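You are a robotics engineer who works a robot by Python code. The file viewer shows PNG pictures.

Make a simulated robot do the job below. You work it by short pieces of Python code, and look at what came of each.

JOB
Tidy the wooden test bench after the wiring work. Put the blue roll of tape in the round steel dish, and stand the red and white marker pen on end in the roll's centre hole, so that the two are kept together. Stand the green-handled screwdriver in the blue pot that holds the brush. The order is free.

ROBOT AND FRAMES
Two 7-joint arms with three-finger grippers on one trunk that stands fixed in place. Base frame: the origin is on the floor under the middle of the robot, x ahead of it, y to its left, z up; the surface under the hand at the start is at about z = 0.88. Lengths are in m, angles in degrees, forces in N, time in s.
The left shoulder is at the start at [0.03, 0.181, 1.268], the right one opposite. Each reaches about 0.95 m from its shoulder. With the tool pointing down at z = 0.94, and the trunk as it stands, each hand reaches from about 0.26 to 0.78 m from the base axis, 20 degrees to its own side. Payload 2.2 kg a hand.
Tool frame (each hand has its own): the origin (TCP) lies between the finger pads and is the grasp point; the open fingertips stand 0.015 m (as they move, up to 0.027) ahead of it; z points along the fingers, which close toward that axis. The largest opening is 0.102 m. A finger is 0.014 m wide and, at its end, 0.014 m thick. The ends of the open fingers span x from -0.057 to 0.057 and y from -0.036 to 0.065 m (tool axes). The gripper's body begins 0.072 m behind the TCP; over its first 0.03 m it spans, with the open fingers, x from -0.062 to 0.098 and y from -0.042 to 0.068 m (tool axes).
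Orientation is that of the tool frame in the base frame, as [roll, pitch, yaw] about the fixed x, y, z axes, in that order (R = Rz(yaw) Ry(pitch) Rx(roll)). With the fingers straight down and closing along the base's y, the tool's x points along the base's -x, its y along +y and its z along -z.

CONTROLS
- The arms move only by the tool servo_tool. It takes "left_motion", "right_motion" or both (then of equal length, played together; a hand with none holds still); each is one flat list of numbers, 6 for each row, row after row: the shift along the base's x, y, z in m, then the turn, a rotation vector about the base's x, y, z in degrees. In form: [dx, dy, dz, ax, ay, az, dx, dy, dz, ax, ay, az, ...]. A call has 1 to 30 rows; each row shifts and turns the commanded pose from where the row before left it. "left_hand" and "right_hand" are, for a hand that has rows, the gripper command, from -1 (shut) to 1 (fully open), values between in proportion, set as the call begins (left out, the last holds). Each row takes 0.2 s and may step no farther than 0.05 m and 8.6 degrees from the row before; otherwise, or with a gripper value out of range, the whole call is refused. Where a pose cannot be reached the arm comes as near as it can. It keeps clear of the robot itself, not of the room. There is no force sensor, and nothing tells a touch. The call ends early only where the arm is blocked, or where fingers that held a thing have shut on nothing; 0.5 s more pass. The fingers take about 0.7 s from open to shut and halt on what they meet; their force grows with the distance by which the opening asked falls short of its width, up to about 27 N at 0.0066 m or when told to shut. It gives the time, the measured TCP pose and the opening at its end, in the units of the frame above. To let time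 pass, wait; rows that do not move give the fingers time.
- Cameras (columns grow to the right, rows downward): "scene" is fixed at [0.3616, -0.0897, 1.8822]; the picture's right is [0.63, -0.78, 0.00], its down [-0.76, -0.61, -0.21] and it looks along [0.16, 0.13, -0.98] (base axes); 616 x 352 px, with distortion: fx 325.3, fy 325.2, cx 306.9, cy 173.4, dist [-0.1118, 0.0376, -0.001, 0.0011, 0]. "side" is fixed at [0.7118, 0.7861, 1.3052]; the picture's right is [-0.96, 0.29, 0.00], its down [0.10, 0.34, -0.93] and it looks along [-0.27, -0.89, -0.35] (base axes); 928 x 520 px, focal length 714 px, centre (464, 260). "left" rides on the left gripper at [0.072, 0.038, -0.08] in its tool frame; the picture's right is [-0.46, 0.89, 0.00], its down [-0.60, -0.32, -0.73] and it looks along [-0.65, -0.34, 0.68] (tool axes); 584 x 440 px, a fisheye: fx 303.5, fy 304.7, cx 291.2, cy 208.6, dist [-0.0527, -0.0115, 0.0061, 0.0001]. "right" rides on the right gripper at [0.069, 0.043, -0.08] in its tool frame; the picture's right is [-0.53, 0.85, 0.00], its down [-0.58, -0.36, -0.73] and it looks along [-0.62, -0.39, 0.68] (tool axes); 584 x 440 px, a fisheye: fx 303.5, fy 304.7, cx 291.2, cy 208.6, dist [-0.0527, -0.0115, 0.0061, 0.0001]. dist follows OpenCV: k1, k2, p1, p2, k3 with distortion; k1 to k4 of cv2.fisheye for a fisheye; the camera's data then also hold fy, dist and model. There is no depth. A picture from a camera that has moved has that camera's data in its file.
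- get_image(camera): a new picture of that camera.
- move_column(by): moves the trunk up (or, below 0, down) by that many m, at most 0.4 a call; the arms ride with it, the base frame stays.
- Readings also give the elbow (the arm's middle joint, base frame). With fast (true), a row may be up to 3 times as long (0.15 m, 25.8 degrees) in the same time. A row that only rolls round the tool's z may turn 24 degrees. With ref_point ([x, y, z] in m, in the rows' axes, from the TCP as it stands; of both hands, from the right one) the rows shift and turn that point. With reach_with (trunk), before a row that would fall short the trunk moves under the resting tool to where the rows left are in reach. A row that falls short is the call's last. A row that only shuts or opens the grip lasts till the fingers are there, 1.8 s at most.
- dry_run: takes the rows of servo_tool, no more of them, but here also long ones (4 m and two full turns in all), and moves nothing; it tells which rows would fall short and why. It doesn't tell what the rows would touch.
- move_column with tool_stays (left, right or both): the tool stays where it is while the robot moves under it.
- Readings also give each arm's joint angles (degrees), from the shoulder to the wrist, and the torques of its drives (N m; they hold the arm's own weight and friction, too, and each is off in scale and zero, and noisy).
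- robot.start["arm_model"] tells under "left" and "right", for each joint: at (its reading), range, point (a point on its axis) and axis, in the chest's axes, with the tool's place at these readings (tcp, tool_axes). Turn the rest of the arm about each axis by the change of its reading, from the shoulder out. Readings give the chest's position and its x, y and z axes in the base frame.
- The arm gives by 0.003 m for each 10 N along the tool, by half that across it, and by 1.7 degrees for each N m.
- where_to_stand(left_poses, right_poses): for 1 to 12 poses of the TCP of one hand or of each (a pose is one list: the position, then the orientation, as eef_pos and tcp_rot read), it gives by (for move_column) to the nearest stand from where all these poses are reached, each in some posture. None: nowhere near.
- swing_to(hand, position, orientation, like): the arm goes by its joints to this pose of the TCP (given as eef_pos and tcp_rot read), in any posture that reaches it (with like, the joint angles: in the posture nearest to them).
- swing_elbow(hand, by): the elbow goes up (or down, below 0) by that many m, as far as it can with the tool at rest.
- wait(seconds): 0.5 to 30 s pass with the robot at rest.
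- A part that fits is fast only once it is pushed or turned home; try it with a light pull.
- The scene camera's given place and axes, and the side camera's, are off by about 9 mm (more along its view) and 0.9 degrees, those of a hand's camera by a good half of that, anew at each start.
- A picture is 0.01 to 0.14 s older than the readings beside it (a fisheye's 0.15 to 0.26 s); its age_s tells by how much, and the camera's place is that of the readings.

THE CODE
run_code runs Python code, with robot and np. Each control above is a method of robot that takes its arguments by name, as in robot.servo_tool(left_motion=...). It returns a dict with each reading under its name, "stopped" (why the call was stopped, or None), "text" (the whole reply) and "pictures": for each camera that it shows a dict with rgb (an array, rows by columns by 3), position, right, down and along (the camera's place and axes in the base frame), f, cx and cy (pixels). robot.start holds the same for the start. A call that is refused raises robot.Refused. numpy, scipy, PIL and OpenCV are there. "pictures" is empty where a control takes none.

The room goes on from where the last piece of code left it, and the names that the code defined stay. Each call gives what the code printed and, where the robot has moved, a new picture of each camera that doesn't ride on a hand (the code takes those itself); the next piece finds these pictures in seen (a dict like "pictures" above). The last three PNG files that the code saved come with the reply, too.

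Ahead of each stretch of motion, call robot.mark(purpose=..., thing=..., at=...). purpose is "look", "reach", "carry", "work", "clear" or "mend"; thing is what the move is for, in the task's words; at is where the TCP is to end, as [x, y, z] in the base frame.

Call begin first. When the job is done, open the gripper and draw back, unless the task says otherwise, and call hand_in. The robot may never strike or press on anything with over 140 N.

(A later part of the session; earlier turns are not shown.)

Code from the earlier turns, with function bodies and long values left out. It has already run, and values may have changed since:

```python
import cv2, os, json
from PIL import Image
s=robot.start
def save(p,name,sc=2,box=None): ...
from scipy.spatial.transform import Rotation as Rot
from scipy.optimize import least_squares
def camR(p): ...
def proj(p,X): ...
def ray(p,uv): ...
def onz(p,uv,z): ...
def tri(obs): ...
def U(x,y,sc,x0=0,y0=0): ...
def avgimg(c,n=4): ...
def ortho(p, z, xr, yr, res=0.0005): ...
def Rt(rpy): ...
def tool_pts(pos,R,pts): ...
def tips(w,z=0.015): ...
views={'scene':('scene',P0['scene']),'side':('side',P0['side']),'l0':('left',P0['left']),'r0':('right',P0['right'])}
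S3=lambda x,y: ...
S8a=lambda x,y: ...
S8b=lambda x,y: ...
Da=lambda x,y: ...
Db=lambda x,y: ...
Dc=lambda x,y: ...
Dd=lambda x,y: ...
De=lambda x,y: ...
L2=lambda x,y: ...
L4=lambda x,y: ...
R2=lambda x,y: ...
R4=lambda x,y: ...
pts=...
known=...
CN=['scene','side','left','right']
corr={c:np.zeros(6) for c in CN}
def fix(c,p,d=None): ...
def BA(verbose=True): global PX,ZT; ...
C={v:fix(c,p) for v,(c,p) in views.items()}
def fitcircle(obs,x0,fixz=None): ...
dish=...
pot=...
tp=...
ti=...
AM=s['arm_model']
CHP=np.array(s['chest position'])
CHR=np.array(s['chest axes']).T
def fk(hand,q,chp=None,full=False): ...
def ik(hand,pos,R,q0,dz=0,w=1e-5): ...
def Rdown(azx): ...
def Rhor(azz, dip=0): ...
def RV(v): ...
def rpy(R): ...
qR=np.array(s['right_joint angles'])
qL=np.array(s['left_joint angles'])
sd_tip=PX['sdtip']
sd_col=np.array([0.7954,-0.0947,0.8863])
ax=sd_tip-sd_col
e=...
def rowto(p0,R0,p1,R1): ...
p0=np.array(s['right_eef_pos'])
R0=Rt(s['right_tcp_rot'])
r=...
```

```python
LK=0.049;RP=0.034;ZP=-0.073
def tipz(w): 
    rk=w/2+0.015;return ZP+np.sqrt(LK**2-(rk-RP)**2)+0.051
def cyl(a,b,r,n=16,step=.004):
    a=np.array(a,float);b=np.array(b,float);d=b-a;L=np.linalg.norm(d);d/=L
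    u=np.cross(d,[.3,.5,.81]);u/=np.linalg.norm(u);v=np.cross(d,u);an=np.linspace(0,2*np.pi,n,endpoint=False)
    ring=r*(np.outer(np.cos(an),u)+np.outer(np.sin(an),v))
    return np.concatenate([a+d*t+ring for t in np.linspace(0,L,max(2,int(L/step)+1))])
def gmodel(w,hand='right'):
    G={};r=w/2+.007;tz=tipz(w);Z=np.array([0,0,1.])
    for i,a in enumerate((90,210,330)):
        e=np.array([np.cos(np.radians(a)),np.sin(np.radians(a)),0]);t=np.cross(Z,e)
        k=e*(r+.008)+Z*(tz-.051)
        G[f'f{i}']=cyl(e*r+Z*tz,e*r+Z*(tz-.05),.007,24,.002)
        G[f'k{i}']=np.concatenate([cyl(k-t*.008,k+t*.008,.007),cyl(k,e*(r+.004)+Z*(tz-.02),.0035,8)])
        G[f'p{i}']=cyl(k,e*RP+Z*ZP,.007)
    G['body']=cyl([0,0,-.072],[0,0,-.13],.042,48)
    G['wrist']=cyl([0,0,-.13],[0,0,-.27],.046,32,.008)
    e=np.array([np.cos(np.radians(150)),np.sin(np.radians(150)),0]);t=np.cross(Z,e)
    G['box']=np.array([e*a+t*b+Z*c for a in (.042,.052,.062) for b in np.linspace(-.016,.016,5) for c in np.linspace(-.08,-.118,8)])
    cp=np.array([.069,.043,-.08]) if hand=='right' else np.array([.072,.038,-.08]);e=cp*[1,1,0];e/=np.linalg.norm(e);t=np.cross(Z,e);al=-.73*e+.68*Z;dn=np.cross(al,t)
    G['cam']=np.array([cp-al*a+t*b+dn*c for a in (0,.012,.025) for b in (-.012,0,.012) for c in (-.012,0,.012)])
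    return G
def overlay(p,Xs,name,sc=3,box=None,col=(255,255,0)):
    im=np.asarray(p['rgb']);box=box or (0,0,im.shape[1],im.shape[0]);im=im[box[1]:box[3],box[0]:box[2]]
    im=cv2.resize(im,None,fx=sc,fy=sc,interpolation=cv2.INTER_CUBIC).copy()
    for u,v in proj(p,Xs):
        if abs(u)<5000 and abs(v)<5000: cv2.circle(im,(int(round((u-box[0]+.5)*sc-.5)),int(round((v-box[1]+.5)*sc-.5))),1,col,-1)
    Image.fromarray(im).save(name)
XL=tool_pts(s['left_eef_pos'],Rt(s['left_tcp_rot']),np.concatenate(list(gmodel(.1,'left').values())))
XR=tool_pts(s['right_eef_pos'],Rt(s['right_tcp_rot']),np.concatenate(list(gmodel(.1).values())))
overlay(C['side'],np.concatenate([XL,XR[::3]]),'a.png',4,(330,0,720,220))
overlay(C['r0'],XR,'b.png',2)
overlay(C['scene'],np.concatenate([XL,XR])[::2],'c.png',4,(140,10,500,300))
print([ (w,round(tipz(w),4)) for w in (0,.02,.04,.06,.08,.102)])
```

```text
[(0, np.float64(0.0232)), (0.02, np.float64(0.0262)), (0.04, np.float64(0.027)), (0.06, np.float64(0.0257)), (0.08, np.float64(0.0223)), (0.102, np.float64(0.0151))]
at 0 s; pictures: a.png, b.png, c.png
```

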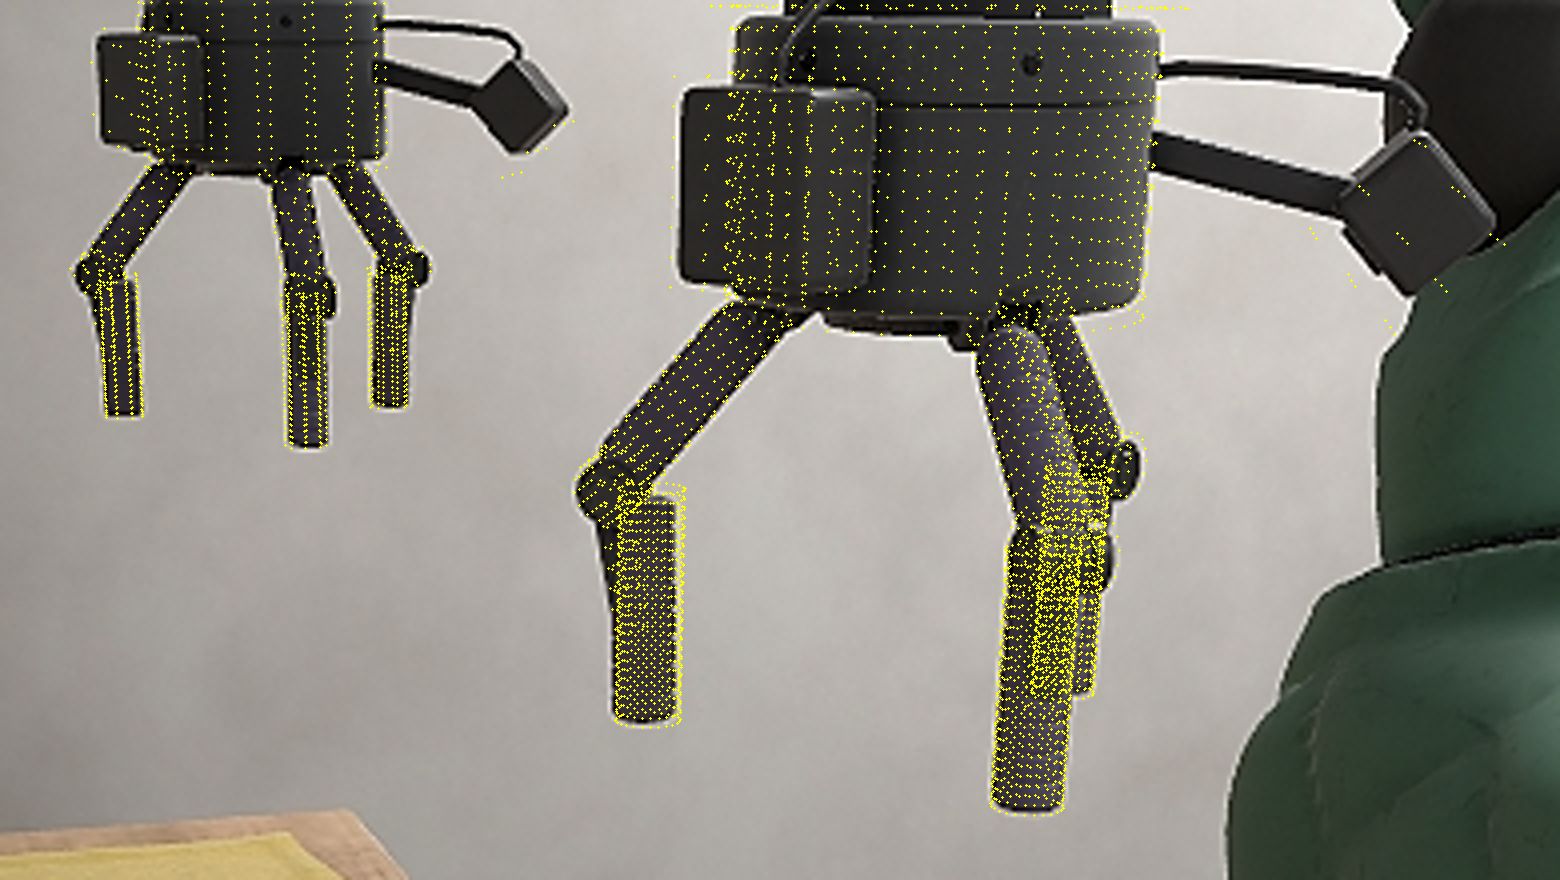

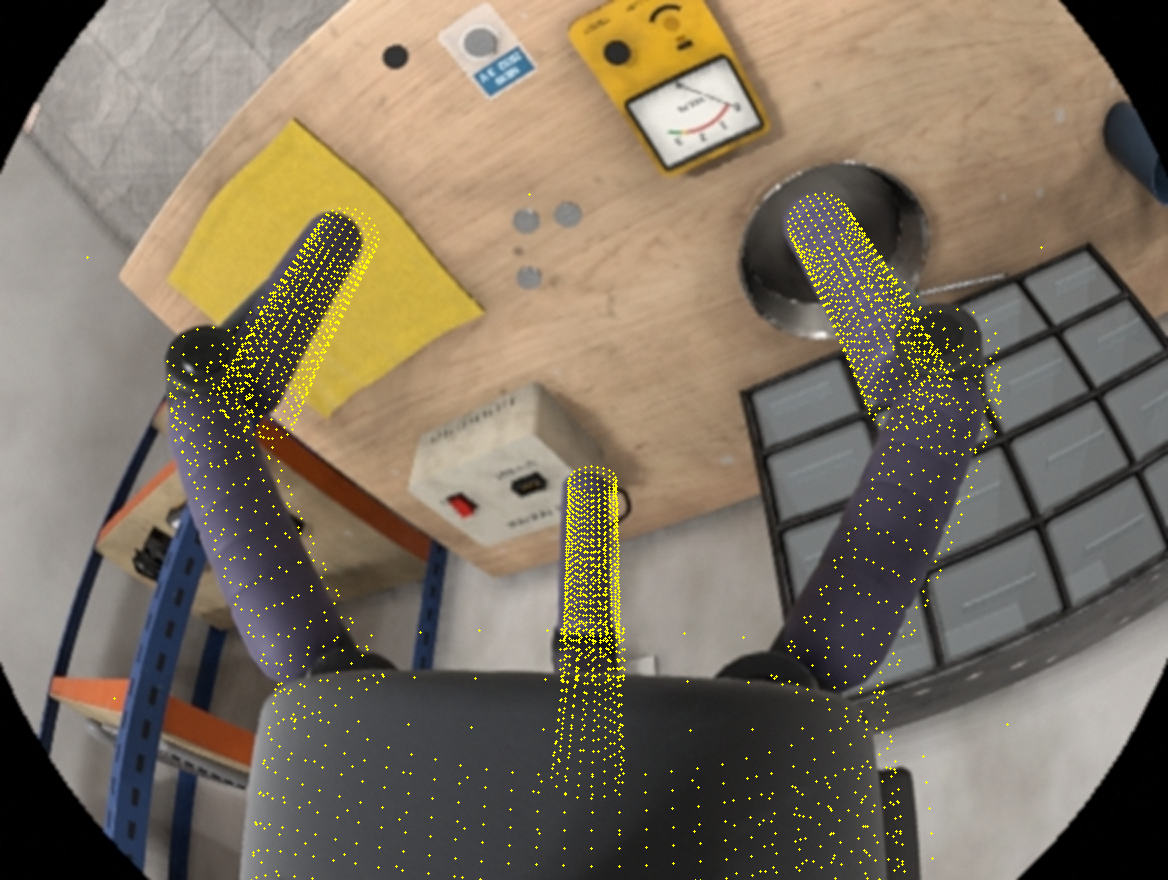

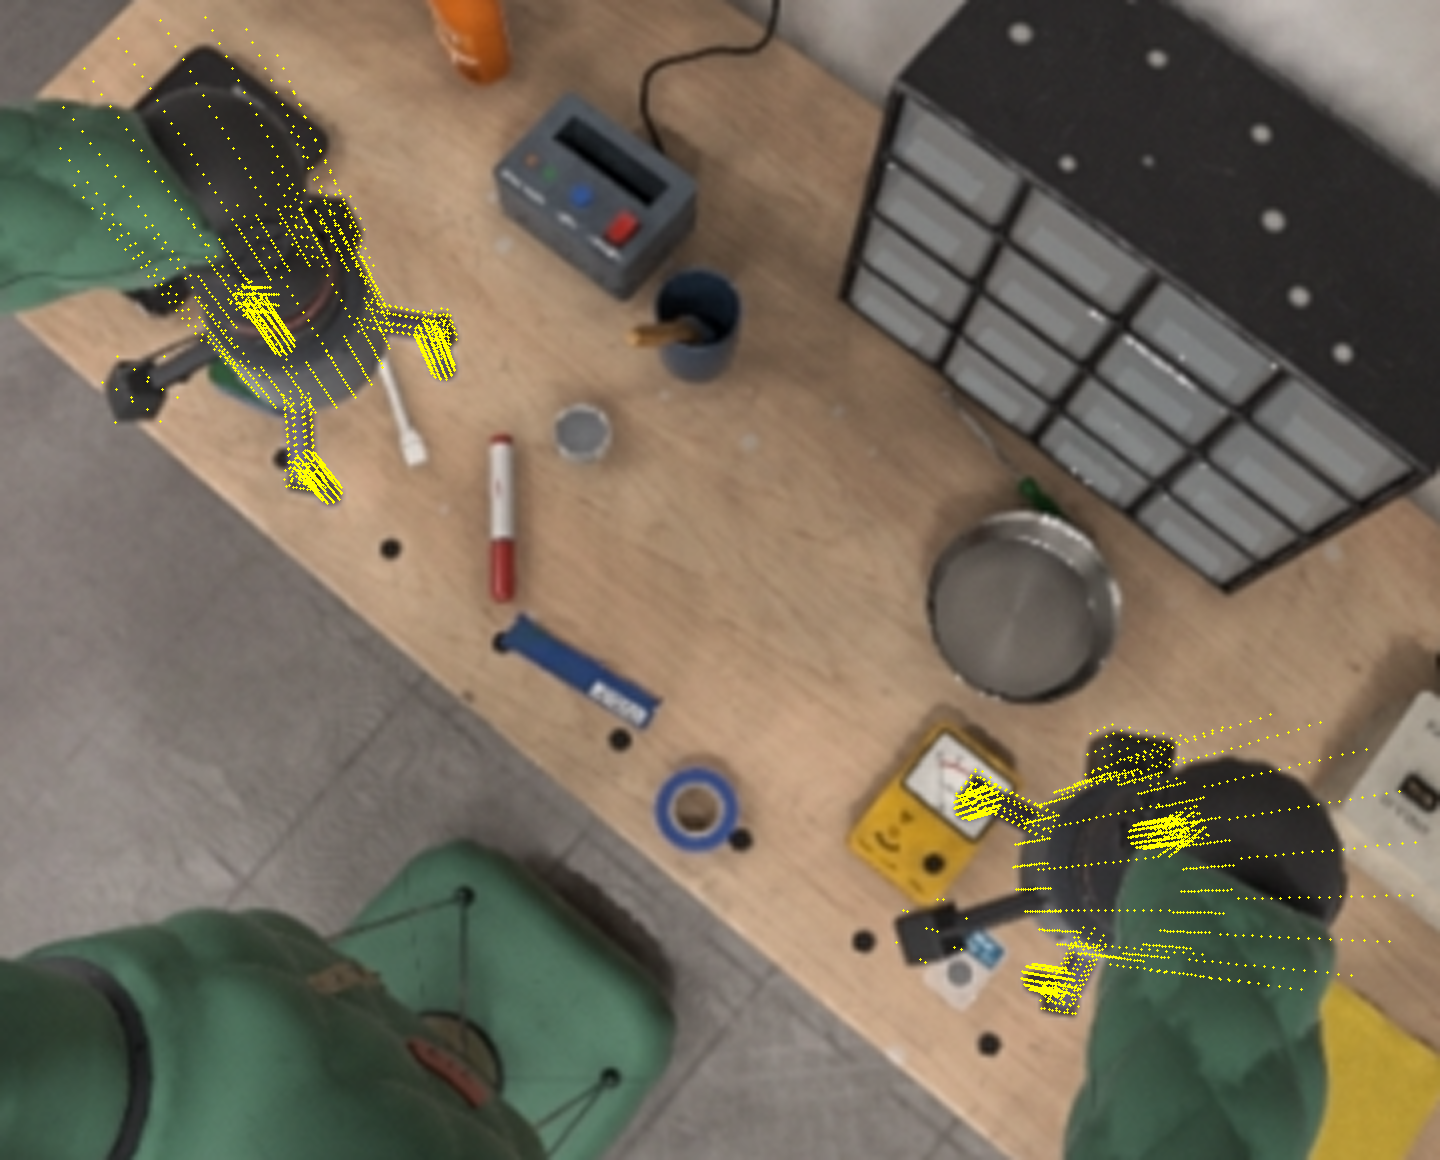

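```python
from scipy.ndimage import map_coordinates, gaussian_filter1d
def edge_near(im,uv,n,rng=2.5):
    im=np.asarray(im).astype(float);n=np.array(n,float);n/=np.linalg.norm(n);t=np.array([-n[1],n[0]])
    ss=np.arange(-rng-2,rng+2.01,.1);prof=np.zeros((len(ss),3))
    for k in (-2,-1,0,1,2):
        q=uv+np.outer(ss,n)+k*t
        for c in range(3):prof[:,c]+=map_coordinates(im[...,c],[q[:,1],q[:,0]],order=1)
    g=np.linalg.norm(gaussian_filter1d(prof,6,axis=0,order=1),axis=1);g[np.abs(ss)>rng]=0
    return uv+ss[np.argmax(g)]*n
sil=[] # (view, uv, axis point, axis dir, radius)
for v,hand,lst in (('r0','right',[(2,(355,262),(1,.55)),(2,(330,306),(1,.55)),(2,(292,375),(1,.55)),(2,(301,236),(1,.8)),(2,(284,257),(1,.8)),(0,(792,249),(1,-.5)),(0,(822,307),(1,-.5)),(0,(856,370),(1,-.5)),(0,(848,217),(1,-.75)),(0,(868,244),(1,-.75)),(1,(562,497),(1,0)),(1,(559,600),(1,0)),(1,(609,555),(1,0)),(1,(610,600),(1,0))]),
  ('l0','left',[(2,(320,260),(1,.55)),(2,(285,320),(1,.55)),(2,(250,378),(1,.55)),(2,(268,220),(1,.85)),(2,(254,236),(1,.85)),(0,(797,270),(1,-.5)),(0,(830,340),(1,-.5)),(0,(850,380),(1,-.5)),(0,(853,236),(1,-.75)),(0,(872,262),(1,-.75)),(1,(525,530),(1,0)),(1,(521,610),(1,0)),(1,(575,530),(1,0)),(1,(576,600),(1,0))])):
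    R=Rt(s[hand+'_tcp_rot']);T=tool_pts(s[hand+'_eef_pos'],R,tips(.1))
    for i,xy,n in lst:
        uv=edge_near(views[v][1]['rgb'],U(*xy,2),n);sil.append((v,uv,T[i],R[:,2],.007))
def silres(V):
    r=[]
    for v,uv,A,d,rad in sil:
        p=V[v];n=np.cross(ray(p,uv),d);n/=np.linalg.norm(n);r.append(abs((A-p['position'])@n)-rad)
    return np.array(r)
print(silres(C)*1000)
def BA(verbose=True):
    global ZT,PX,C
    names=list(pts)
    X0=[tri([(fix(*views[v]),uv) for v,uv in pts[n][1]])[0] for n in names]
    x0=np.concatenate([corr[c] for c in CN]+[[0.88]]+X0)
    def res(x,show=False):
        cd={c:x[6*i:6*i+6] for i,c in enumerate(CN)};zt=x[24];Xs=x[25:].reshape(-1,3)
        V={v:fix(c,p,cd[c]) for v,(c,p) in views.items()};r=[]
        for c in CN:
            k=1 if c in('scene','side') else .55
            r+=list(cd[c]/(k*np.array([.006,.006,.009,.01,.01,.01])))
        r.append((zt-.88)/.006)
        for n,X in zip(names,Xs):
            h,ob=pts[n]
            if h is not None:r.append((X[2]-zt-h)/.0005)
            es=[proj(V[v],X)[0]-uv for v,uv in ob]
            for e in es:r+=list(e/.4)
            if show:print(n,X,[(v,e.round(1).tolist()) for (v,_),e in zip(ob,es)])
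        for X,(v,uv) in known:
            e=proj(V[v],X)[0]-uv;r+=list(e/(.8 if v=='side' else .6))
            if show:print('known',v,e)
        r+=list(silres(V)/.0004)
        return np.array(r)
    o=least_squares(res,x0,loss='soft_l1',f_scale=2,x_scale=0.01,max_nfev=25)
    x=o.x
    for i,c in enumerate(CN):corr[c]=x[6*i:6*i+6].copy();print(c,corr[c][:3],np.degrees(corr[c][3:]))
    ZT=x[24];print('zt',ZT,'cost',o.cost);PX=dict(zip(names,x[25:].reshape(-1,3)))
    C={v:fix(c,p) for v,(c,p) in views.items()}
    if verbose:res(x,True)
BA();print(silres(C)*1000)
```

```text
[-2.6674 -3.0261 -3.5321  1.956   2.1953  0.9364  0.2892 -0.1    -0.6044 -0.2541  1.7537  1.7446 -2.3234 -2.1609 -1.8874 -2.3313 -2.6208  0.7855
  1.4934  1.9619  1.7517  1.7794 -2.2981 -1.9926  2.0275  1.9698 -2.8657 -2.7607]
scene [0.0065 0.0031 0.0086] [-0.8876 -0.5907 -0.9337]
side [ 0.0041 -0.0007 -0.0006] [ 0.4024 -0.5697 -0.5373]
left [ 0.0071  0.0028 -0.002 ] [ 0.2235  0.1076 -0.2599]
right [ 0.0042  0.0058 -0.0106] [-0.1884 -0.4393 -0.6431]
zt 0.8787677477317068 cost 50.01138732220922
H2 [0.4325 0.2595 0.8789] [('scene', [0.1, -0.1]), ('side', [0.0, 0.1]), ('l0', [-0.1, 0.0])]
H3 [0.4327 0.1397 0.8789] [('scene', [0.0, 0.0]), ('side', [-0.1, 0.0]), ('l0', [-0.0, -0.1])]
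H4 [0.433  0.0196 0.8788] [('scene', [-0.0, -0.1]), ('side', [-0.1, 0.0]), ('l0', [-0.1, -0.2])]
H6 [ 0.4336 -0.2201  0.8788] [('scene', [0.0, 0.0]), ('side', [0.0, 0.0])]
H7 [ 0.4346 -0.3401  0.8788] [('scene', [0.1, -0.1]), ('side', [-0.3, 0.0]), ('r0', [-0.2, -0.3])]
A [0.6842 0.0959 0.8787] [('scene', [0.3, -0.2]), ('l0', [-0.0, 0.0]), ('r0', [0.1, -0.2])]
B [0.7505 0.0576 0.8787] [('scene', [0.2, -0.1]), ('l0', [-0.0, 0.1]), ('r0', [0.1, -0.2])]
C [0.7408 0.0143 0.8786] [('scene', [-0.1, -0.0]), ('l0', [-0.1, 0.2]), ('r0', [0.1, -0.1])]
D [0.6712 0.1742 0.8787] [('scene', [-0.1, 0.1]), ('l0', [0.0, 0.3]), ('side', [0.1, 0.1])]
E [0.4843 0.2484 0.8786] [('scene', [0.1, 0.1]), ('l0', [0.2, -0.2]), ('side', [-0.1, -0.2])]
G [ 0.9169 -0.3253  0.8787] [('scene', [0.2, 1.1]), ('r0', [0.5, 0.2])]
K1 [0.3828 0.1323 0.8787] [('scene', [0.0, 0.2]), ('l0', [0.2, 0.1]), ('side', [0.1, -0.1])]
K2 [ 0.5932 -0.1141  0.8788] [('scene', [0.2, 0.0]), ('l0', [0.1, -0.0]), ('r0', [-0.0, -0.1])]
cabL [0.828  0.1183 0.8796] [('scene', [-0.4, 0.4]), ('l0', [-0.2, -0.7]), ('r0', [-0.4, 0.2]), ('side', [-0.2, 0.2])]
cabR [ 0.8302 -0.278   0.879 ] [('scene', [0.0, -0.0]), ('l0', [0.6, -0.1]), ('r0', [-0.4, -0.2])]
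c1 [ 0.6304 -0.3687  0.8816] [('r0', [0.1, 0.2]), ('side', [0.2, -0.1])]
c2 [ 0.5884 -0.3419  0.8816] [('r0', [0.1, 0.1]), ('side', [0.1, -0.2])]
c3 [ 0.5999 -0.3146  0.8816] [('r0', [0.1, 0.1]), ('side', [0.1, -0.1])]
corner [ 0.3822 -0.6928  0.8788] [('r0', [-0.1, -0.1]), ('side', [-0.1, -0.0])]
corner2 [ 0.9966 -0.6945  0.8786] [('r0', [-0.2, 0.5]), ('scene', [-0.3, -0.1])]
knob [ 0.5082 -0.2209  0.9107] [('r0', [0.0, -0.1]), ('side', [-0.0, -0.0]), ('scene', [0.2, -0.0])]
tin [0.5987 0.1997 0.9001] [('scene', [-0.2, 0.1]), ('l0', [-0.1, 0.3]), ('side', [0.1, 0.1])]
tape [ 0.428  -0.0598  0.8977] [('scene', [-0.1, -0.1]), ('l0', [-0.1, 0.0]), ('side', [-0.0, 0.1])]
brush [0.6451 0.1798 1.025 ] [('scene', [-0.0, -0.2]), ('l0', [-0.1, 0.1]), ('side', [0.0, 0.1])]
t1 [0.9045 0.0783 1.1786] [('scene', [-0.0, 0.0]), ('side', [-0.0, -0.0])]
t2 [0.8493 0.0035 1.1787] [('scene', [-0.0, 0.0]), ('side', [-0.0, -0.0])]
t3 [ 0.9011 -0.114   1.1785] [('scene', [0.2, -0.3]), ('side', [0.1, 0.1])]
t4 [ 0.8691 -0.1536  1.1786] [('scene', [-0.1, 0.2]), ('side', [-0.1, -0.1])]
t5 [ 0.8563 -0.1936  1.1786] [('scene', [0.0, -0.1]), ('side', [0.0, 0.0])]
t6 [ 0.9457 -0.0753  1.1787] [('scene', [0.0, -0.0]), ('side', [0.0, 0.0])]
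sdtip [ 0.8169 -0.0002  0.8857] [('r0', [-0.2, -0.0]), ('side', [0.0, -0.0]), ('scene', [-0.2, -0.4])]
known side [-0.2908 -0.5259]
known side [ 0.9441 -0.3204]
known side [-0.3034 -0.0605]
known side [-0.2223  0.1708]
known side [0.8699 0.3805]
known side [-0.4711  0.233 ]
known scene [-0.3104  0.5481]
known scene [ 0.0758 -0.2395]
[-0.1741 -0.4763 -0.9107 -0.5328 -0.3268  0.2172 -0.3732 -0.7181 -0.3495 -0.0391 -0.313  -0.3622 -0.3877 -0.2166 -0.0295 -0.4458 -0.7124 -0.7451
 -0.029  -0.0498 -0.2853 -0.2721 -0.5998 -0.2921 -0.4331 -0.5453 -0.397  -0.245 ]
at 0 s; pictures: none, as the robot has not moved
```

```python
def T3(obs): return tri([(C[v],uv) for v,uv in obs])
dobs=[Da(357,315),Da(805,270),Da(600,210),Da(560,383),Da(440,243),Da(740,345),Da(750,230),R4(358,525),R4(739,465),R4(580,322),R4(520,679),R4(410,390),R4(410,638),S8a(335,645),S8a(724,650),S8a(520,460),S8a(530,848),L4(270,945),L4(440,1074),L4(370,893),L4(541,1020)]
dish,_=fitcircle(dobs,dish);print(dish)
pot,e=fitcircle([Da(405,722),Da(705,690),Da(580,631),Da(520,787),Da(450,668),Da(650,752),L4(1133,845),L4(1045,916),L4(1050,799),S8b(1232,295),S8b(1402,295),S8b(1316,219),S8b(1316,375)],pot);print(pot)
sd_col=T3([Da(298,490),S8a(526,402),L4(613,1008)])[0];sd_tip=PX['sdtip'];ax=sd_tip-sd_col;ax[2]=0;ax/=np.linalg.norm(ax);print(sd_col,sd_tip,ax)
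print('butt top',onz(C['side'],U(590,230,10,160,290),ZT+.0145))
def sdbox(P,lo,hi):
    c=(np.array(lo)+hi)/2;h=(np.array(hi)-lo)/2;q=np.abs(P-c)-h
    return np.linalg.norm(np.maximum(q,0),axis=1)+np.minimum(q.max(1),0)
def d_cab(P): return sdbox(P,[.8285,-.278,ZT],[.99,.118,1.179])
def d_pull(P): return np.min([sdbox(P,[.8115,y-.03,z-.003],[.83,y+.03,z+.003]) for y in (.067,-.031,-.129,-.227) for z in (.923,.9965,1.07,1.1435)],0)
def d_seg2(r,z,a,b):
    a=np.array(a);b=np.array(b);Q=np.stack([r,z],1);t=np.clip((Q-a)@(b-a)/((b-a)@(b-a)),0,1);return np.linalg.norm(Q-a-np.outer(t,b-a),axis=1)
def d_dish(P,c):
    r=np.hypot(P[:,0]-c[0],P[:,1]-c[1]);return d_seg2(r,P[:,2],(.064,ZT+.004),(.074,.92))-.0012
def clear(pos,R,w,dc,hand='right'):
    G=gmodel(w,hand);out={}
    for nm,f in dict(cab=d_cab,pull=d_pull,dish=lambda P:d_dish(P,dc),table=lambda P:P[:,2]-ZT).items():
        ds={k:f(tool_pts(pos,R,v)).min() for k,v in G.items()};k=min(ds,key=ds.get);out[nm]=(k,round(ds[k]*1000,1))
    return out
az=np.degrees(np.arctan2(-ax[1],-ax[0]))
for dc in (dish[:2],dish[:2]+[-.024,-.034]):
  for along in (.025,.04,.047):
    for tilt in (12,15,18):
        w=.044
        R=Rdown(az);R=RV(R[:,0]*tilt)@R;c=-(w/2+.007)/2+.007+.008+.003
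        pos=sd_col-ax*along-R@np.array([0,c,.026])
        print(dc,along,tilt,pos,{k:(a,float(b)) for k,(a,b) in clear(pos,R,w,dc).items()})
```

```text
[ 0.7018 -0.1539  0.9203  0.075 ]
[0.719  0.1798 0.9541 0.0336]
[ 0.7962 -0.0931  0.8867] [ 0.8169 -0.0002  0.8857] [0.2177 0.976  0.    ]
butt top [ 0.78   -0.1683  0.8933]
[ 0.7018 -0.1539] 0.025 12 [ 0.7888 -0.1171  0.9129] {'cab': ('f1', 8.0), 'pull': ('body', -2.5), 'dish': ('f0', -1.2), 'table': ('f0', 0.3)}
[ 0.7018 -0.1539] 0.025 15 [ 0.7875 -0.1168  0.9128] {'cab': ('f1', 8.3), 'pull': ('f1', 0.6), 'dish': ('f0', -1.2), 'table': ('f0', -1.3)}
[ 0.7018 -0.1539] 0.025 18 [ 0.7862 -0.1165  0.9126] {'cab': ('f1', 8.6), 'pull': ('f1', 1.3), 'dish': ('f0', -1.2), 'table': ('f0', -2.9)}
[ 0.7018 -0.1539] 0.04 12 [ 0.7856 -0.1317  0.9129] {'cab': ('f1', 11.3), 'pull': ('body', 0.3), 'dish': ('f0', -1.2), 'table': ('f0', 0.3)}
[ 0.7018 -0.1539] 0.04 15 [ 0.7842 -0.1314  0.9128] {'cab': ('f1', 11.6), 'pull': ('f1', 1.8), 'dish': ('f0', -1.2), 'table': ('f0', -1.3)}
[ 0.7018 -0.1539] 0.04 18 [ 0.7829 -0.1311  0.9126] {'cab': ('f1', 11.9), 'pull': ('f1', 3.2), 'dish': ('f0', -1.1), 'table': ('f0', -2.9)}
[ 0.7018 -0.1539] 0.047 12 [ 0.7841 -0.1385  0.9129] {'cab': ('f1', 12.8), 'pull': ('body', 1.8), 'dish': ('f0', -1.2), 'table': ('f0', 0.3)}
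[ 0.7018 -0.1539] 0.047 15 [ 0.7827 -0.1382  0.9128] {'cab': ('f1', 13.1), 'pull': ('f1', 3.2), 'dish': ('f0', -1.1), 'table': ('f0', -1.3)}
[ 0.7018 -0.1539] 0.047 18 [ 0.7814 -0.138   0.9126] {'cab': ('f1', 13.4), 'pull': ('f1', 4.6), 'dish': ('f0', -1.2), 'table': ('f0', -2.9)}
[ 0.6778 -0.1879] 0.025 12 [ 0.7888 -0.1171  0.9129] {'cab': ('f1', 8.0), 'pull': ('body', -2.5), 'dish': ('k0', 22.1), 'table': ('f0', 0.3)}
[ 0.6778 -0.1879] 0.025 15 [ 0.7875 -0.1168  0.9128] {'cab': ('f1', 8.3), 'pull': ('f1', 0.6), 'dish': ('k0', 20.7), 'table': ('f0', -1.3)}
[ 0.6778 -0.1879] 0.025 18 [ 0.7862 -0.1165  0.9126] {'cab': ('f1', 8.6), 'pull': ('f1', 1.3), 'dish': ('k0', 19.5), 'table': ('f0', -2.9)}
[ 0.6778 -0.1879] 0.04 12 [ 0.7856 -0.1317  0.9129] {'cab': ('f1', 11.3), 'pull': ('body', 0.3), 'dish': ('k0', 9.9), 'table': ('f0', 0.3)}
[ 0.6778 -0.1879] 0.04 15 [ 0.7842 -0.1314  0.9128] {'cab': ('f1', 11.6), 'pull': ('f1', 1.8), 'dish': ('k0', 8.0), 'table': ('f0', -1.3)}
[ 0.6778 -0.1879] 0.04 18 [ 0.7829 -0.1311  0.9126] {'cab': ('f1', 11.9), 'pull': ('f1', 3.2), 'dish': ('k0', 6.5), 'table': ('f0', -2.9)}
[ 0.6778 -0.1879] 0.047 12 [ 0.7841 -0.1385  0.9129] {'cab': ('f1', 12.8), 'pull': ('body', 1.8), 'dish': ('k0', 4.8), 'table': ('f0', 0.3)}
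[ 0.6778 -0.1879] 0.047 15 [ 0.7827 -0.1382  0.9128] {'cab': ('f1', 13.1), 'pull': ('f1', 3.2), 'dish': ('k0', 2.7), 'table': ('f0', -1.3)}
[ 0.6778 -0.1879] 0.047 18 [ 0.7814 -0.138   0.9126] {'cab': ('f1', 13.4), 'pull': ('f1', 4.6), 'dish': ('k0', 0.6), 'table': ('f0', -2.9)}
at 0 s; pictures: none, as the robot has not moved
```

```python
fl,e=fitcircle([Da(418,358),Da(470,321),Da(600,297),Da(690,298),Da(760,322),R4(683,440),R4(470,604),R4(400,575),S8a(540,517),S8a(620,562),S8a(662,645)],[.7,-.155,.882,.06]);print(fl,e)
def circ(c,r,z,n=90):
    a=np.linspace(0,2*np.pi,n,endpoint=False);return np.stack([c[0]+r*np.cos(a),c[1]+r*np.sin(a),np.full(n,z)],1)
sideA=fix('side',avgimg('side',5));leftA=fix('left',avgimg('left',6));sceneA=fix('scene',avgimg('scene',6))
overlay(sideA,np.concatenate([circ(dish,.075,.9203),circ(dish,.065,.891)]),'a.png',9,(205,255,345,350))
def gam(p,g=.55):
    q=dict(p);q['rgb']=(255*(np.asarray(p['rgb'])/255.)**g).astype(np.uint8);return q
def crop(p,box,sc): return cv2.resize(np.asarray(p['rgb'])[box[1]:box[3],box[0]:box[2]],None,fx=sc,fy=sc,interpolation=cv2.INTER_CUBIC)
Image.fromarray(np.hstack([crop(gam(sceneA),(292,70,332,110),16),crop(gam(leftA),(295,160,375,240),8)])).save('b.png')
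save(gam(sideA),'c.png',7,(220,305,360,465))
```

```text
[ 0.7008 -0.1556  0.8904  0.0654] [-0.4718  0.9287 -0.2013  0.112  -0.4136  0.1774 -0.5548  0.7878  0.3029  0.0965 -0.8379]
at 0 s; pictures: a.png, b.png, c.png
```

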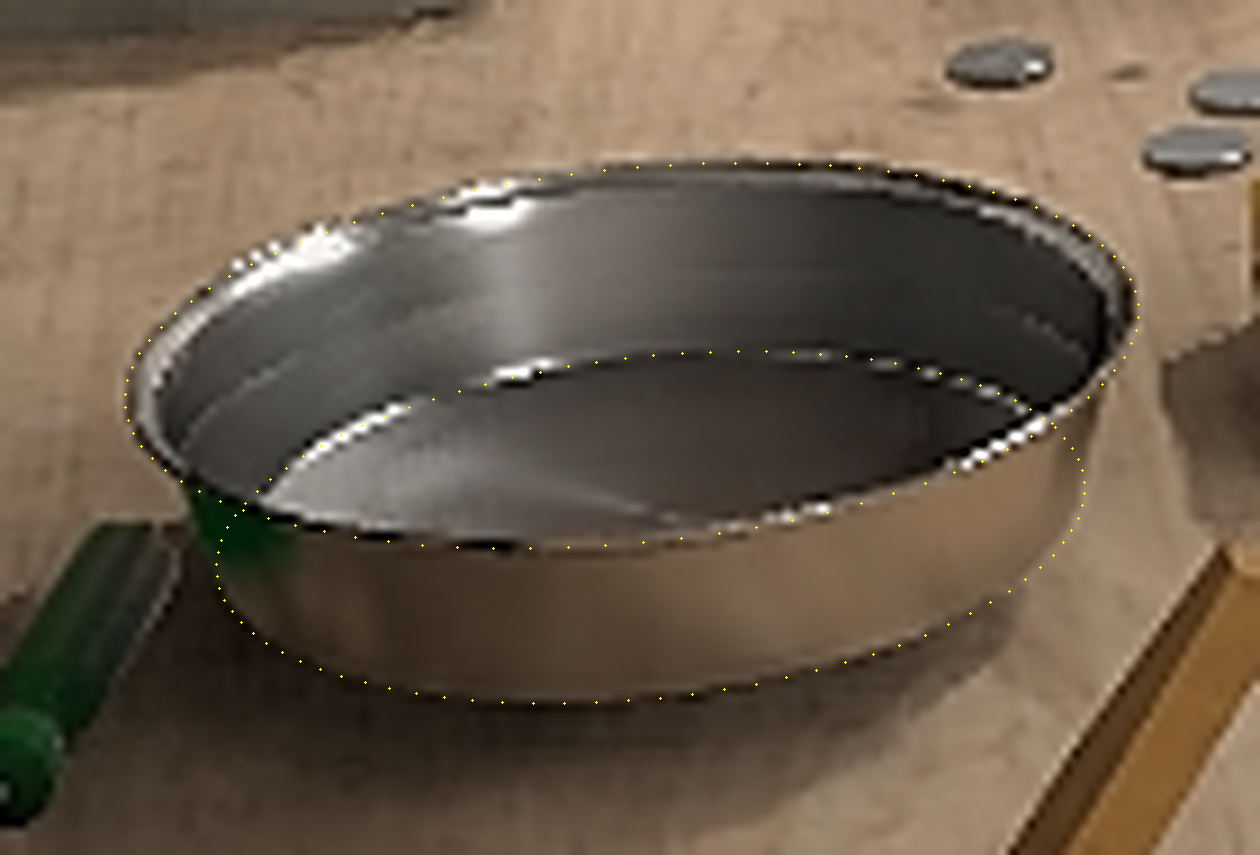

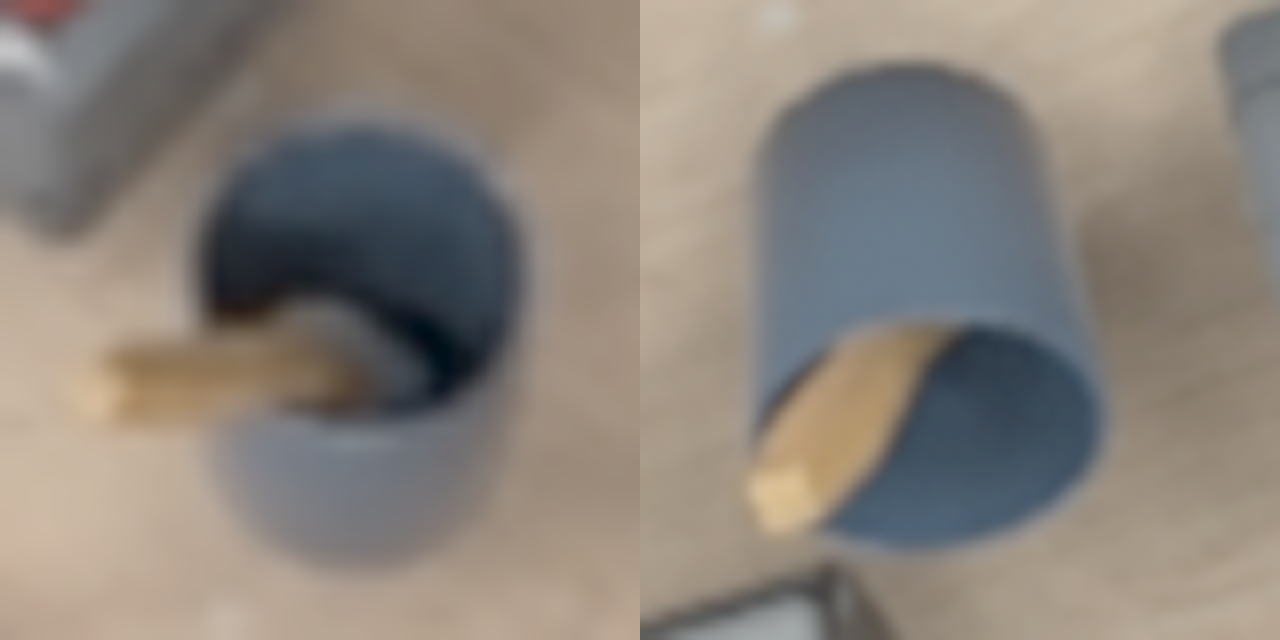

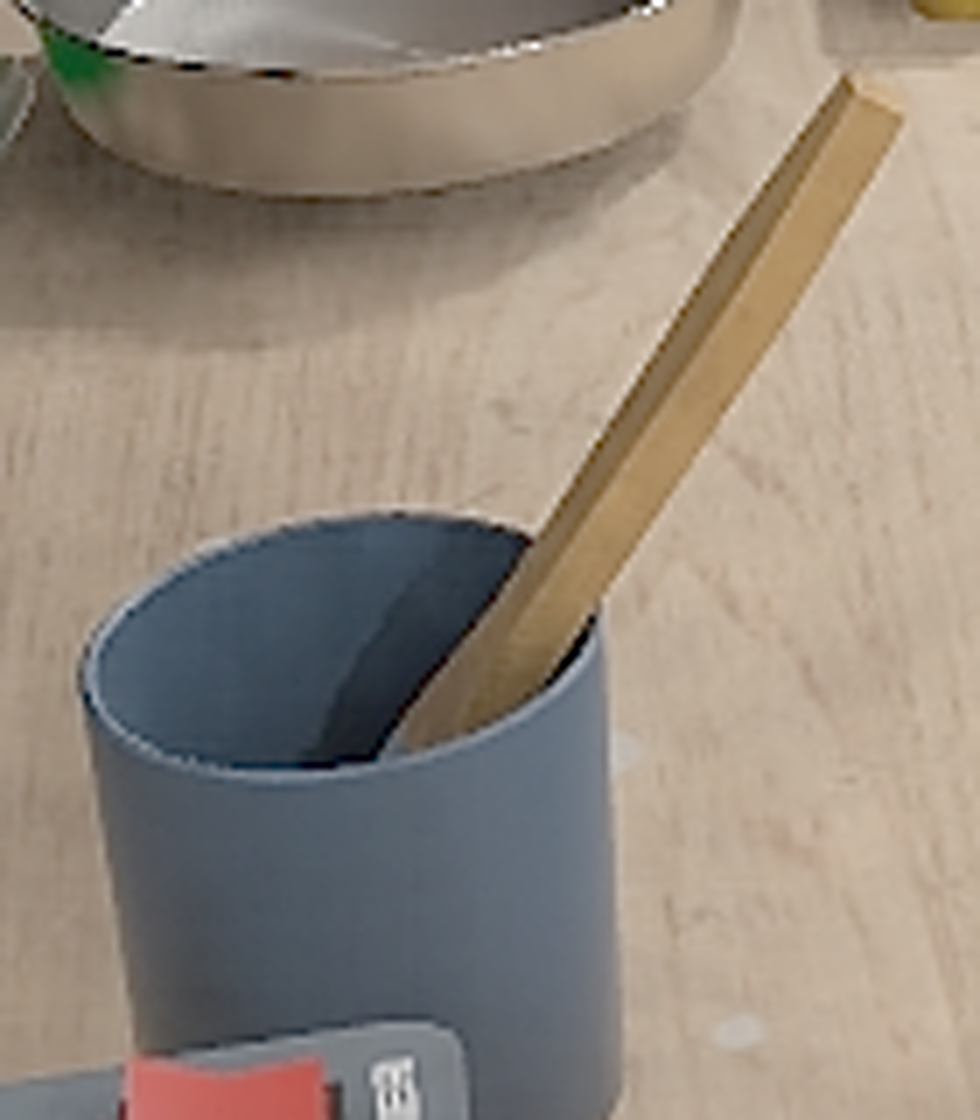

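```python
def chain(p,R,wps):
    out=[]
    for p1,R1 in wps: out+=rowto(p,R,p1,R1);p,R=np.array(p1),R1
    return out
def simpath(hand,q,p,R,wps,dz,n=8):
    for p1,R1 in wps:
        rv=Rot.from_matrix(R1@R.T).as_rotvec();em=0
        for t in np.linspace(0,1,n+1)[1:]:
            q,e=ik(hand,p+(np.array(p1)-p)*t,Rot.from_rotvec(rv*t).as_matrix()@R,q,dz,1e-4);em=max(em,e)
        p,R=np.array(p1),R1;print('  ',p,q.round(0),round(em,4),fk(hand,q,CHP+[0,0,dz],True)[2][[3,5]].round(2).tolist())
    return q
Rg=Rdown(257.5);Rg=RV(Rg[:,0]*14)@Rg;pg=np.array([.783,-.136,.913])
up=np.array([0,0,.1])
for azz,dip in ((10,25),(30,25),(50,25),(30,0)):
    wps=[(np.array([.428,-.06,.908]),Rdown(257.5)),(pg,Rg),(np.array([.72,-.1,1.0]),Rg),(np.array([.68,0.,1.08]),Rhor(-45,60)),(np.array([.72,.15,1.12]),Rhor(azz,dip)),(np.array([.74,.16,1.02]),Rhor(azz,dip))]
    print(azz,dip);simpath('right',qR,p0-up,R0,wps,-.1)
    print(robot.dry_run(right_motion=chain(p0,R0,[(p+up,R) for p,R in wps]))['text'])
pl=np.array(s['left_eef_pos']);Rl=Rt(s['left_tcp_rot'])
for azz in (-70,-55,-40):
    wps=[(np.array([.49,.19,.908]),Rdown(222.3)),(np.array([.5,.16,1.0]),Rdown(222.3)),(np.array([.66,-.17,1.06]),Rhor(azz)),(np.array([.66,-.17,.99]),Rhor(azz))]
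    print(azz);simpath('left',qL,pl-up,Rl,wps,-.1)
    print(robot.dry_run(left_motion=chain(pl,Rl,[(p+up,R) for p,R in wps]))['text'])
```

```text
10 25
   [ 0.428 -0.06   0.908] [-15.  21.  39.  99. -38.  33. -29.] 0.0 [[0.27, -0.2, 1.41], [0.43, -0.06, 1.14]]
   [ 0.783 -0.136  0.913] [ -3.  72.   5.  37. -29.  55. -62.] 0.0002 [[0.4, -0.18, 1.23], [0.73, -0.12, 1.13]]
   [ 0.72 -0.1   1.  ] [ -9.  50.  14.  57. -32.  52. -52.] 0.0001 [[0.36, -0.19, 1.34], [0.67, -0.09, 1.22]]
   [0.68 0.   1.08] [-27.  50.  12.  61. -52.  66. -85.] 0.0 [[0.32, -0.1, 1.38], [0.6, 0.08, 1.28]]
   [0.72 0.15 1.12] [ -31.   39.   31.   67. -119.   32.  -63.] 0.0001 [[0.29, -0.09, 1.39], [0.52, 0.11, 1.22]]
   [0.74 0.16 1.02] [ -28.   50.   35.   58. -130.   33.  -53.] 0.0 [[0.32, -0.07, 1.32], [0.54, 0.12, 1.12]]
every row is in reach
30 25
   [ 0.428 -0.06   0.908] [-15.  21.  39.  99. -38.  33. -29.] 0.0 [[0.27, -0.2, 1.41], [0.43, -0.06, 1.14]]
   [ 0.783 -0.136  0.913] [ -3.  72.   5.  37. -29.  55. -62.] 0.0002 [[0.4, -0.18, 1.23], [0.73, -0.12, 1.13]]
   [ 0.72 -0.1   1.  ] [ -9.  50.  14.  57. -32.  52. -52.] 0.0001 [[0.36, -0.19, 1.34], [0.67, -0.09, 1.22]]
   [0.68 0.   1.08] [-27.  50.  12.  61. -52.  66. -85.] 0.0 [[0.32, -0.1, 1.38], [0.6, 0.08, 1.28]]
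   [0.72 0.15 1.12] [ -24.   24.   61.   44. -137.    6.  -61.] 0.0008 [[0.27, -0.13, 1.35], [0.54, 0.05, 1.22]]
   [0.74 0.16 1.02] [ -21.   36.   78.   11. -146.    2.  -54.] 0.0002 [[0.28, -0.1, 1.24], [0.56, 0.06, 1.12]]
every row is in reach
50 25
   [ 0.428 -0.06   0.908] [-15.  21.  39.  99. -38.  33. -29.] 0.0 [[0.27, -0.2, 1.41], [0.43, -0.06, 1.14]]
   [ 0.783 -0.136  0.913] [ -3.  72.   5.  37. -29.  55. -62.] 0.0002 [[0.4, -0.18, 1.23], [0.73, -0.12, 1.13]]
   [ 0.72 -0.1   1.  ] [ -9.  50.  14.  57. -32.  52. -52.] 0.0001 [[0.36, -0.19, 1.34], [0.67, -0.09, 1.22]]
   [0.68 0.   1.08] [-27.  50.  12.  61. -52.  66. -85.] 0.0 [[0.32, -0.1, 1.38], [0.6, 0.08, 1.28]]
   [0.72 0.15 1.12] [ -18.   29.   50.   46. -107.  -19. -104.] 0.0004 [[0.3, -0.15, 1.35], [0.59, -0.01, 1.22]]
   [0.74 0.16 1.02] [ -15.   41.   56.   31.  -99.  -20. -114.] 0.0 [[0.32, -0.13, 1.27], [0.61, 0.0, 1.12]]
every row is in reach
30 0
   [ 0.428 -0.06   0.908] [-15.  21.  39.  99. -38.  33. -29.] 0.0 [[0.27, -0.2, 1.41], [0.43, -0.06, 1.14]]
   [ 0.783 -0.136  0.913] [ -3.  72.   5.  37. -29.  55. -62.] 0.0002 [[0.4, -0.18, 1.23], [0.73, -0.12, 1.13]]
   [ 0.72 -0.1   1.  ] [ -9.  50.  14.  57. -32.  52. -52.] 0.0001 [[0.36, -0.19, 1.34], [0.67, -0.09, 1.22]]
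   [0.68 0.   1.08] [-27.  50.  12.  61. -52.  66. -85.] 0.0 [[0.32, -0.1, 1.38], [0.6, 0.08, 1.28]]
   [0.72 0.15 1.12] [ -26.   24.   95.    4. -164.   22.  -33.] 0.0328 [[0.23, -0.11, 1.25], [0.51, 0.07, 1.14]]
   [0.74 0.16 1.02] [ -24.   43.   85.    2. -164.   29.  -32.] 0.0446 [[0.26, -0.08, 1.19], [0.52, 0.09, 1.05]]
right hand would fall short: row 5, 6 (row 5: joint 3, 5 at its end (1 is at the shoulder); short by 0.017 m and 12.0 degrees; another posture of the arm reaches the last pose; with reach_with the robot looks for a place from which the rows are in reach)
-70
   [0.49  0.19  0.908] [  2.  28.  22. 100. -37.  34.  72.] 0.0001 [[0.29, 0.28, 1.4], [0.49, 0.19, 1.14]]
   [0.5  0.16 1.  ] [ -5.  23.  17. 101. -29.  45.  69.] 0.0 [[0.25, 0.26, 1.45], [0.5, 0.16, 1.23]]
   [ 0.66 -0.17  1.06] [ -9.  52.  24.  71. 106.  58.  26.] 0.0001 [[0.37, 0.17, 1.3], [0.58, 0.04, 1.06]]
   [ 0.66 -0.17  0.99] [ -7.  61.  25.  65. 105.  60.  23.] 0.0 [[0.38, 0.16, 1.25], [0.58, 0.04, 0.99]]
every row is in reach
-55
   [0.49  0.19  0.908] [  2.  28.  22. 100. -37.  34.  72.] 0.0001 [[0.29, 0.28, 1.4], [0.49, 0.19, 1.14]]
   [0.5  0.16 1.  ] [ -5.  23.  17. 101. -29.  45.  69.] 0.0 [[0.25, 0.26, 1.45], [0.5, 0.16, 1.23]]
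   [ 0.66 -0.17  1.06] [-13.  43.  38.  72. 130.  54.  10.] 0.0002 [[0.34, 0.16, 1.32], [0.53, 0.02, 1.06]]
   [ 0.66 -0.17  0.99] [-11.  52.  39.  66. 129.  57.   7.] 0.0 [[0.36, 0.15, 1.26], [0.53, 0.02, 0.99]]
every row is in reach
-40
   [0.49  0.19  0.908] [  2.  28.  22. 100. -37.  34.  72.] 0.0001 [[0.29, 0.28, 1.4], [0.49, 0.19, 1.14]]
   [0.5  0.16 1.  ] [ -5.  23.  17. 101. -29.  45.  69.] 0.0 [[0.25, 0.26, 1.45], [0.5, 0.16, 1.23]]
   [ 0.66 -0.17  1.06] [-19.  33.  57.  63. 156.  52.  -5.] 0.0004 [[0.3, 0.13, 1.31], [0.49, -0.02, 1.06]]
   [ 0.66 -0.17  0.99] [-16.  43.  57.  57. 154.  57.  -6.] 0.0 [[0.32, 0.12, 1.26], [0.48, -0.02, 0.99]]
every row is in reach
at 0 s; pictures: scene, side
```

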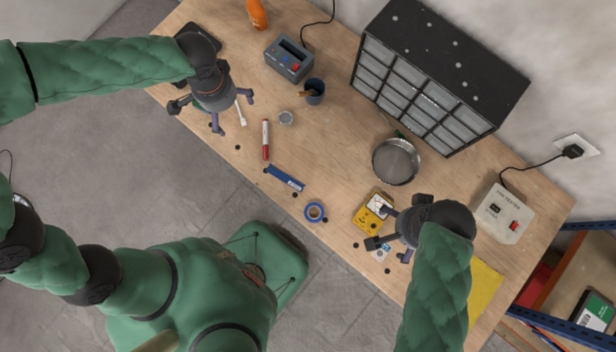

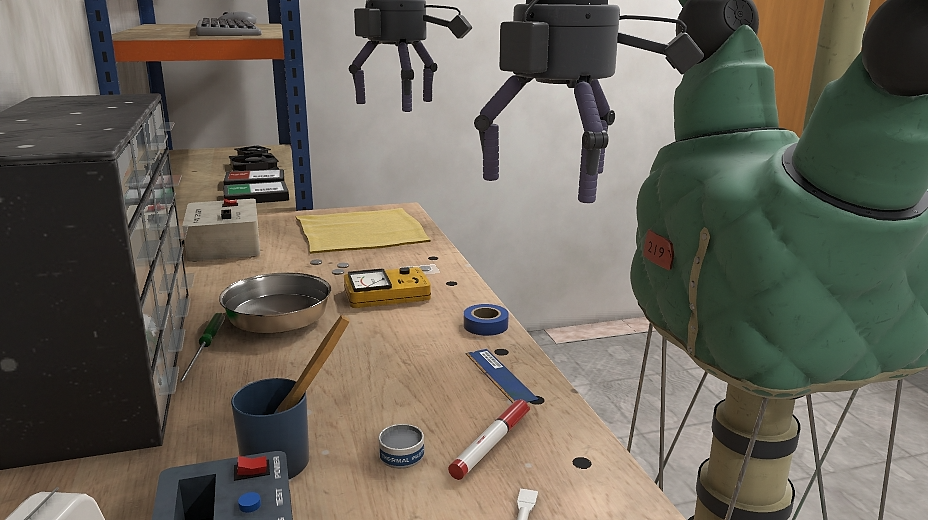

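```python
ST=dict(s)
def upd(r):
    for k in r:
        if k not in('pictures',): ST[k]=r[k]
    return r
def cur(h): return np.array(ST[h+'_eef_pos'],float),Rt(ST[h+'_tcp_rot'])
def plan(h,wps,v=.04,w=7.5,sm=1.5,start=None):
    # wps: (pos,R[,v per row]); returns poses per row, corners rounded, eased in and out
    p,R=start or cur(h);K=20;Ps=[p];Qs=[Rot.from_matrix(R).as_quat()]
    for wp in wps:
        p1=np.array(wp[0],float);R1=R if wp[1] is None else wp[1];vv=wp[2] if len(wp)>2 else v
        rv=Rot.from_matrix(R1@R.T).as_rotvec();T=max(np.linalg.norm(p1-p)/vv,np.degrees(np.linalg.norm(rv))/w);n=max(1,int(np.ceil(T*K)))
        for t in np.linspace(0,1,n+1)[1:]:
            Ps.append(p+(p1-p)*t);q=(Rot.from_rotvec(rv*t)*Rot.from_matrix(R)).as_quat();Qs.append(q if q@Qs[-1]>0 else -q)
        p,R=p1,R1
    A=np.hstack([Ps,Qs]);m=max(1,int(sm*K));A=np.vstack([np.repeat(A[:1],m-1,0),A,np.repeat(A[-1:],m-1,0)])
    A=np.stack([np.convolve(A[:,i],np.ones(m)/m,'valid') for i in range(7)],1)
    n=int(np.ceil((len(A)-1)/K));idx=np.round(np.linspace(0,len(A)-1,n+1)).astype(int)
    return [(a[:3],Rot.from_quat(a[3:]).as_matrix()) for a in A[idx]]
def rows_of(poses): return [float(x) for x in chain(*poses[0],poses[1:])]
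def show(h):
    print(h,ST['time'],ST[h+'_eef_pos'],ST[h+'_tcp_rot'],'w',ST[h+'_gripper_width'],'q',ST[h+'_joint angles'],'tq',ST[h+'_joint torques'],'stopped',ST['stopped'])
def go(h,wps,grip=None,**k):
    poses=plan(h,wps,**k);rows=rows_of(poses)
    for i in range(0,len(rows),180):
        a={h+'_motion':rows[i:i+180]}
        if grip is not None:a[h+'_hand']=grip
        r=upd(robot.servo_tool(**a))
        if r['stopped']:print(r['text']);break
    show(h);p,R=cur(h);print(' rows',len(rows)//6,'err mm',(p-poses[-1][0])*1000,'deg',np.degrees(Rot.from_matrix(R@poses[-1][1].T).as_rotvec()));return r
def grip(h,g,n=1):
    r=upd(robot.servo_tool(**{h+'_motion':[0.]*6*n,h+'_hand':g}));show(h);return r
def gw(w): return float(np.clip(2*w/.102-1,-1,1))
def snap(c,name,n=3):
    p=avgimg(c,n);raw[name]=(c,p);C[name]=fix(c,p);return C[name]
raw={}
tape=np.array([.428,-.060])
robot.mark(purpose='reach',thing='blue roll of tape',at=[.428,-.060,.908])
r=upd(robot.move_column(by=-.1));print(r['text'])
RT=Rdown(260)
r=go('right',[([.428,-.06,.985],RT),([.428,-.06,.955],RT,.025)],grip=gw(.09))
print(r['text'])
p=snap('right','r1');P_,R_=cur('right')
overlay(p,np.concatenate([circ(tape,.0305,.8977),circ(tape,.017,.8977)]+[circ(t,.007,t[2],20) for t in tool_pts(P_,R_,tips(ST['right_gripper_width'],tipz(ST['right_gripper_width'])))]+[np.array(list(PX.values()))]),'a.png',2)
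```

```text
time: 2.0
left_eef_pos: [0.466, 0.2381, 1.0714]
left_tcp_rot: [179.9, -0.1, -180.0]
left_gripper_width: 0.1001
left_joint angles: [1.1, 13.4, 7.7, 109.7, -25.9, 51.7, 15.6]
left_joint torques: [-4.98, -14.57, -10.83, -4.84, 0.06, -0.08, -0.17]
left_elbow: [0.1779, 0.3028, 1.4896]
right_eef_pos: [0.5069, -0.2423, 1.0737]
right_tcp_rot: [-180.0, -0.1, -179.9]
right_gripper_width: 0.0996
right_joint angles: [1.3, 8.5, 27.5, 89.0, -24.1, 57.0, 12.3]
right_joint torques: [-7.05, -18.68, -19.44, -7.69, 0.23, 0.01, 0.04]
right_elbow: [0.1961, -0.2904, 1.4615]
trunk travel left (down, up): [-0.252, 0.288]
chest position: [0.0032, 0.0008, 1.1664]
chest axes: [[1.0, 0.0, -0.0028], [0.0, 1.0, 0.0], [0.0028, 0.0, 1.0]]
right 5.8 [0.427, -0.0601, 0.9542] [180.0, 0.1, -100.2] w 0.0877 q [-16.8, 15.0, 37.5, 100.3, -32.5, 37.7, -35.3] tq [-6.76, -18.35, -18.78, -4.46, 0.3, 0.19, -0.01] stopped None
 rows 14 err mm [-1.  -0.1 -0.8] deg [ 0.0985 -0.0175 -0.2   ]
time: 5.8
left_eef_pos: [0.466, 0.2397, 1.0708]
left_tcp_rot: [179.9, -0.1, -180.0]
left_gripper_width: 0.1001
left_joint angles: [1.1, 13.4, 7.7, 109.7, -25.9, 51.7, 15.6]
left_joint torques: [-5.32, -14.75, -11.23, -4.91, 0.11, 0.01, -0.22]
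left_elbow: [0.178, 0.2995, 1.4902]
right_eef_pos: [0.427, -0.0601, 0.9542]
right_tcp_rot: [180.0, 0.1, -100.2]
right_gripper_width: 0.0877
right_joint angles: [-16.8, 15.0, 37.5, 100.3, -32.5, 37.7, -35.3]
right_joint torques: [-6.76, -18.35, -18.78, -4.46, 0.3, 0.19, -0.01]
right_elbow: [0.2375, -0.2114, 1.4389]
right joints allow a turn about the tool's z of: [210.0, -140.0]
trunk travel left (down, up): [-0.252, 0.288]
chest position: [0.0039, 0.0001, 1.1684]
chest axes: [[1.0, 0.0, -0.0027], [0.0, 1.0, -0.0006], [0.0027, 0.0006, 1.0]]
at 6 s; pictures: scene, side, a.png
```

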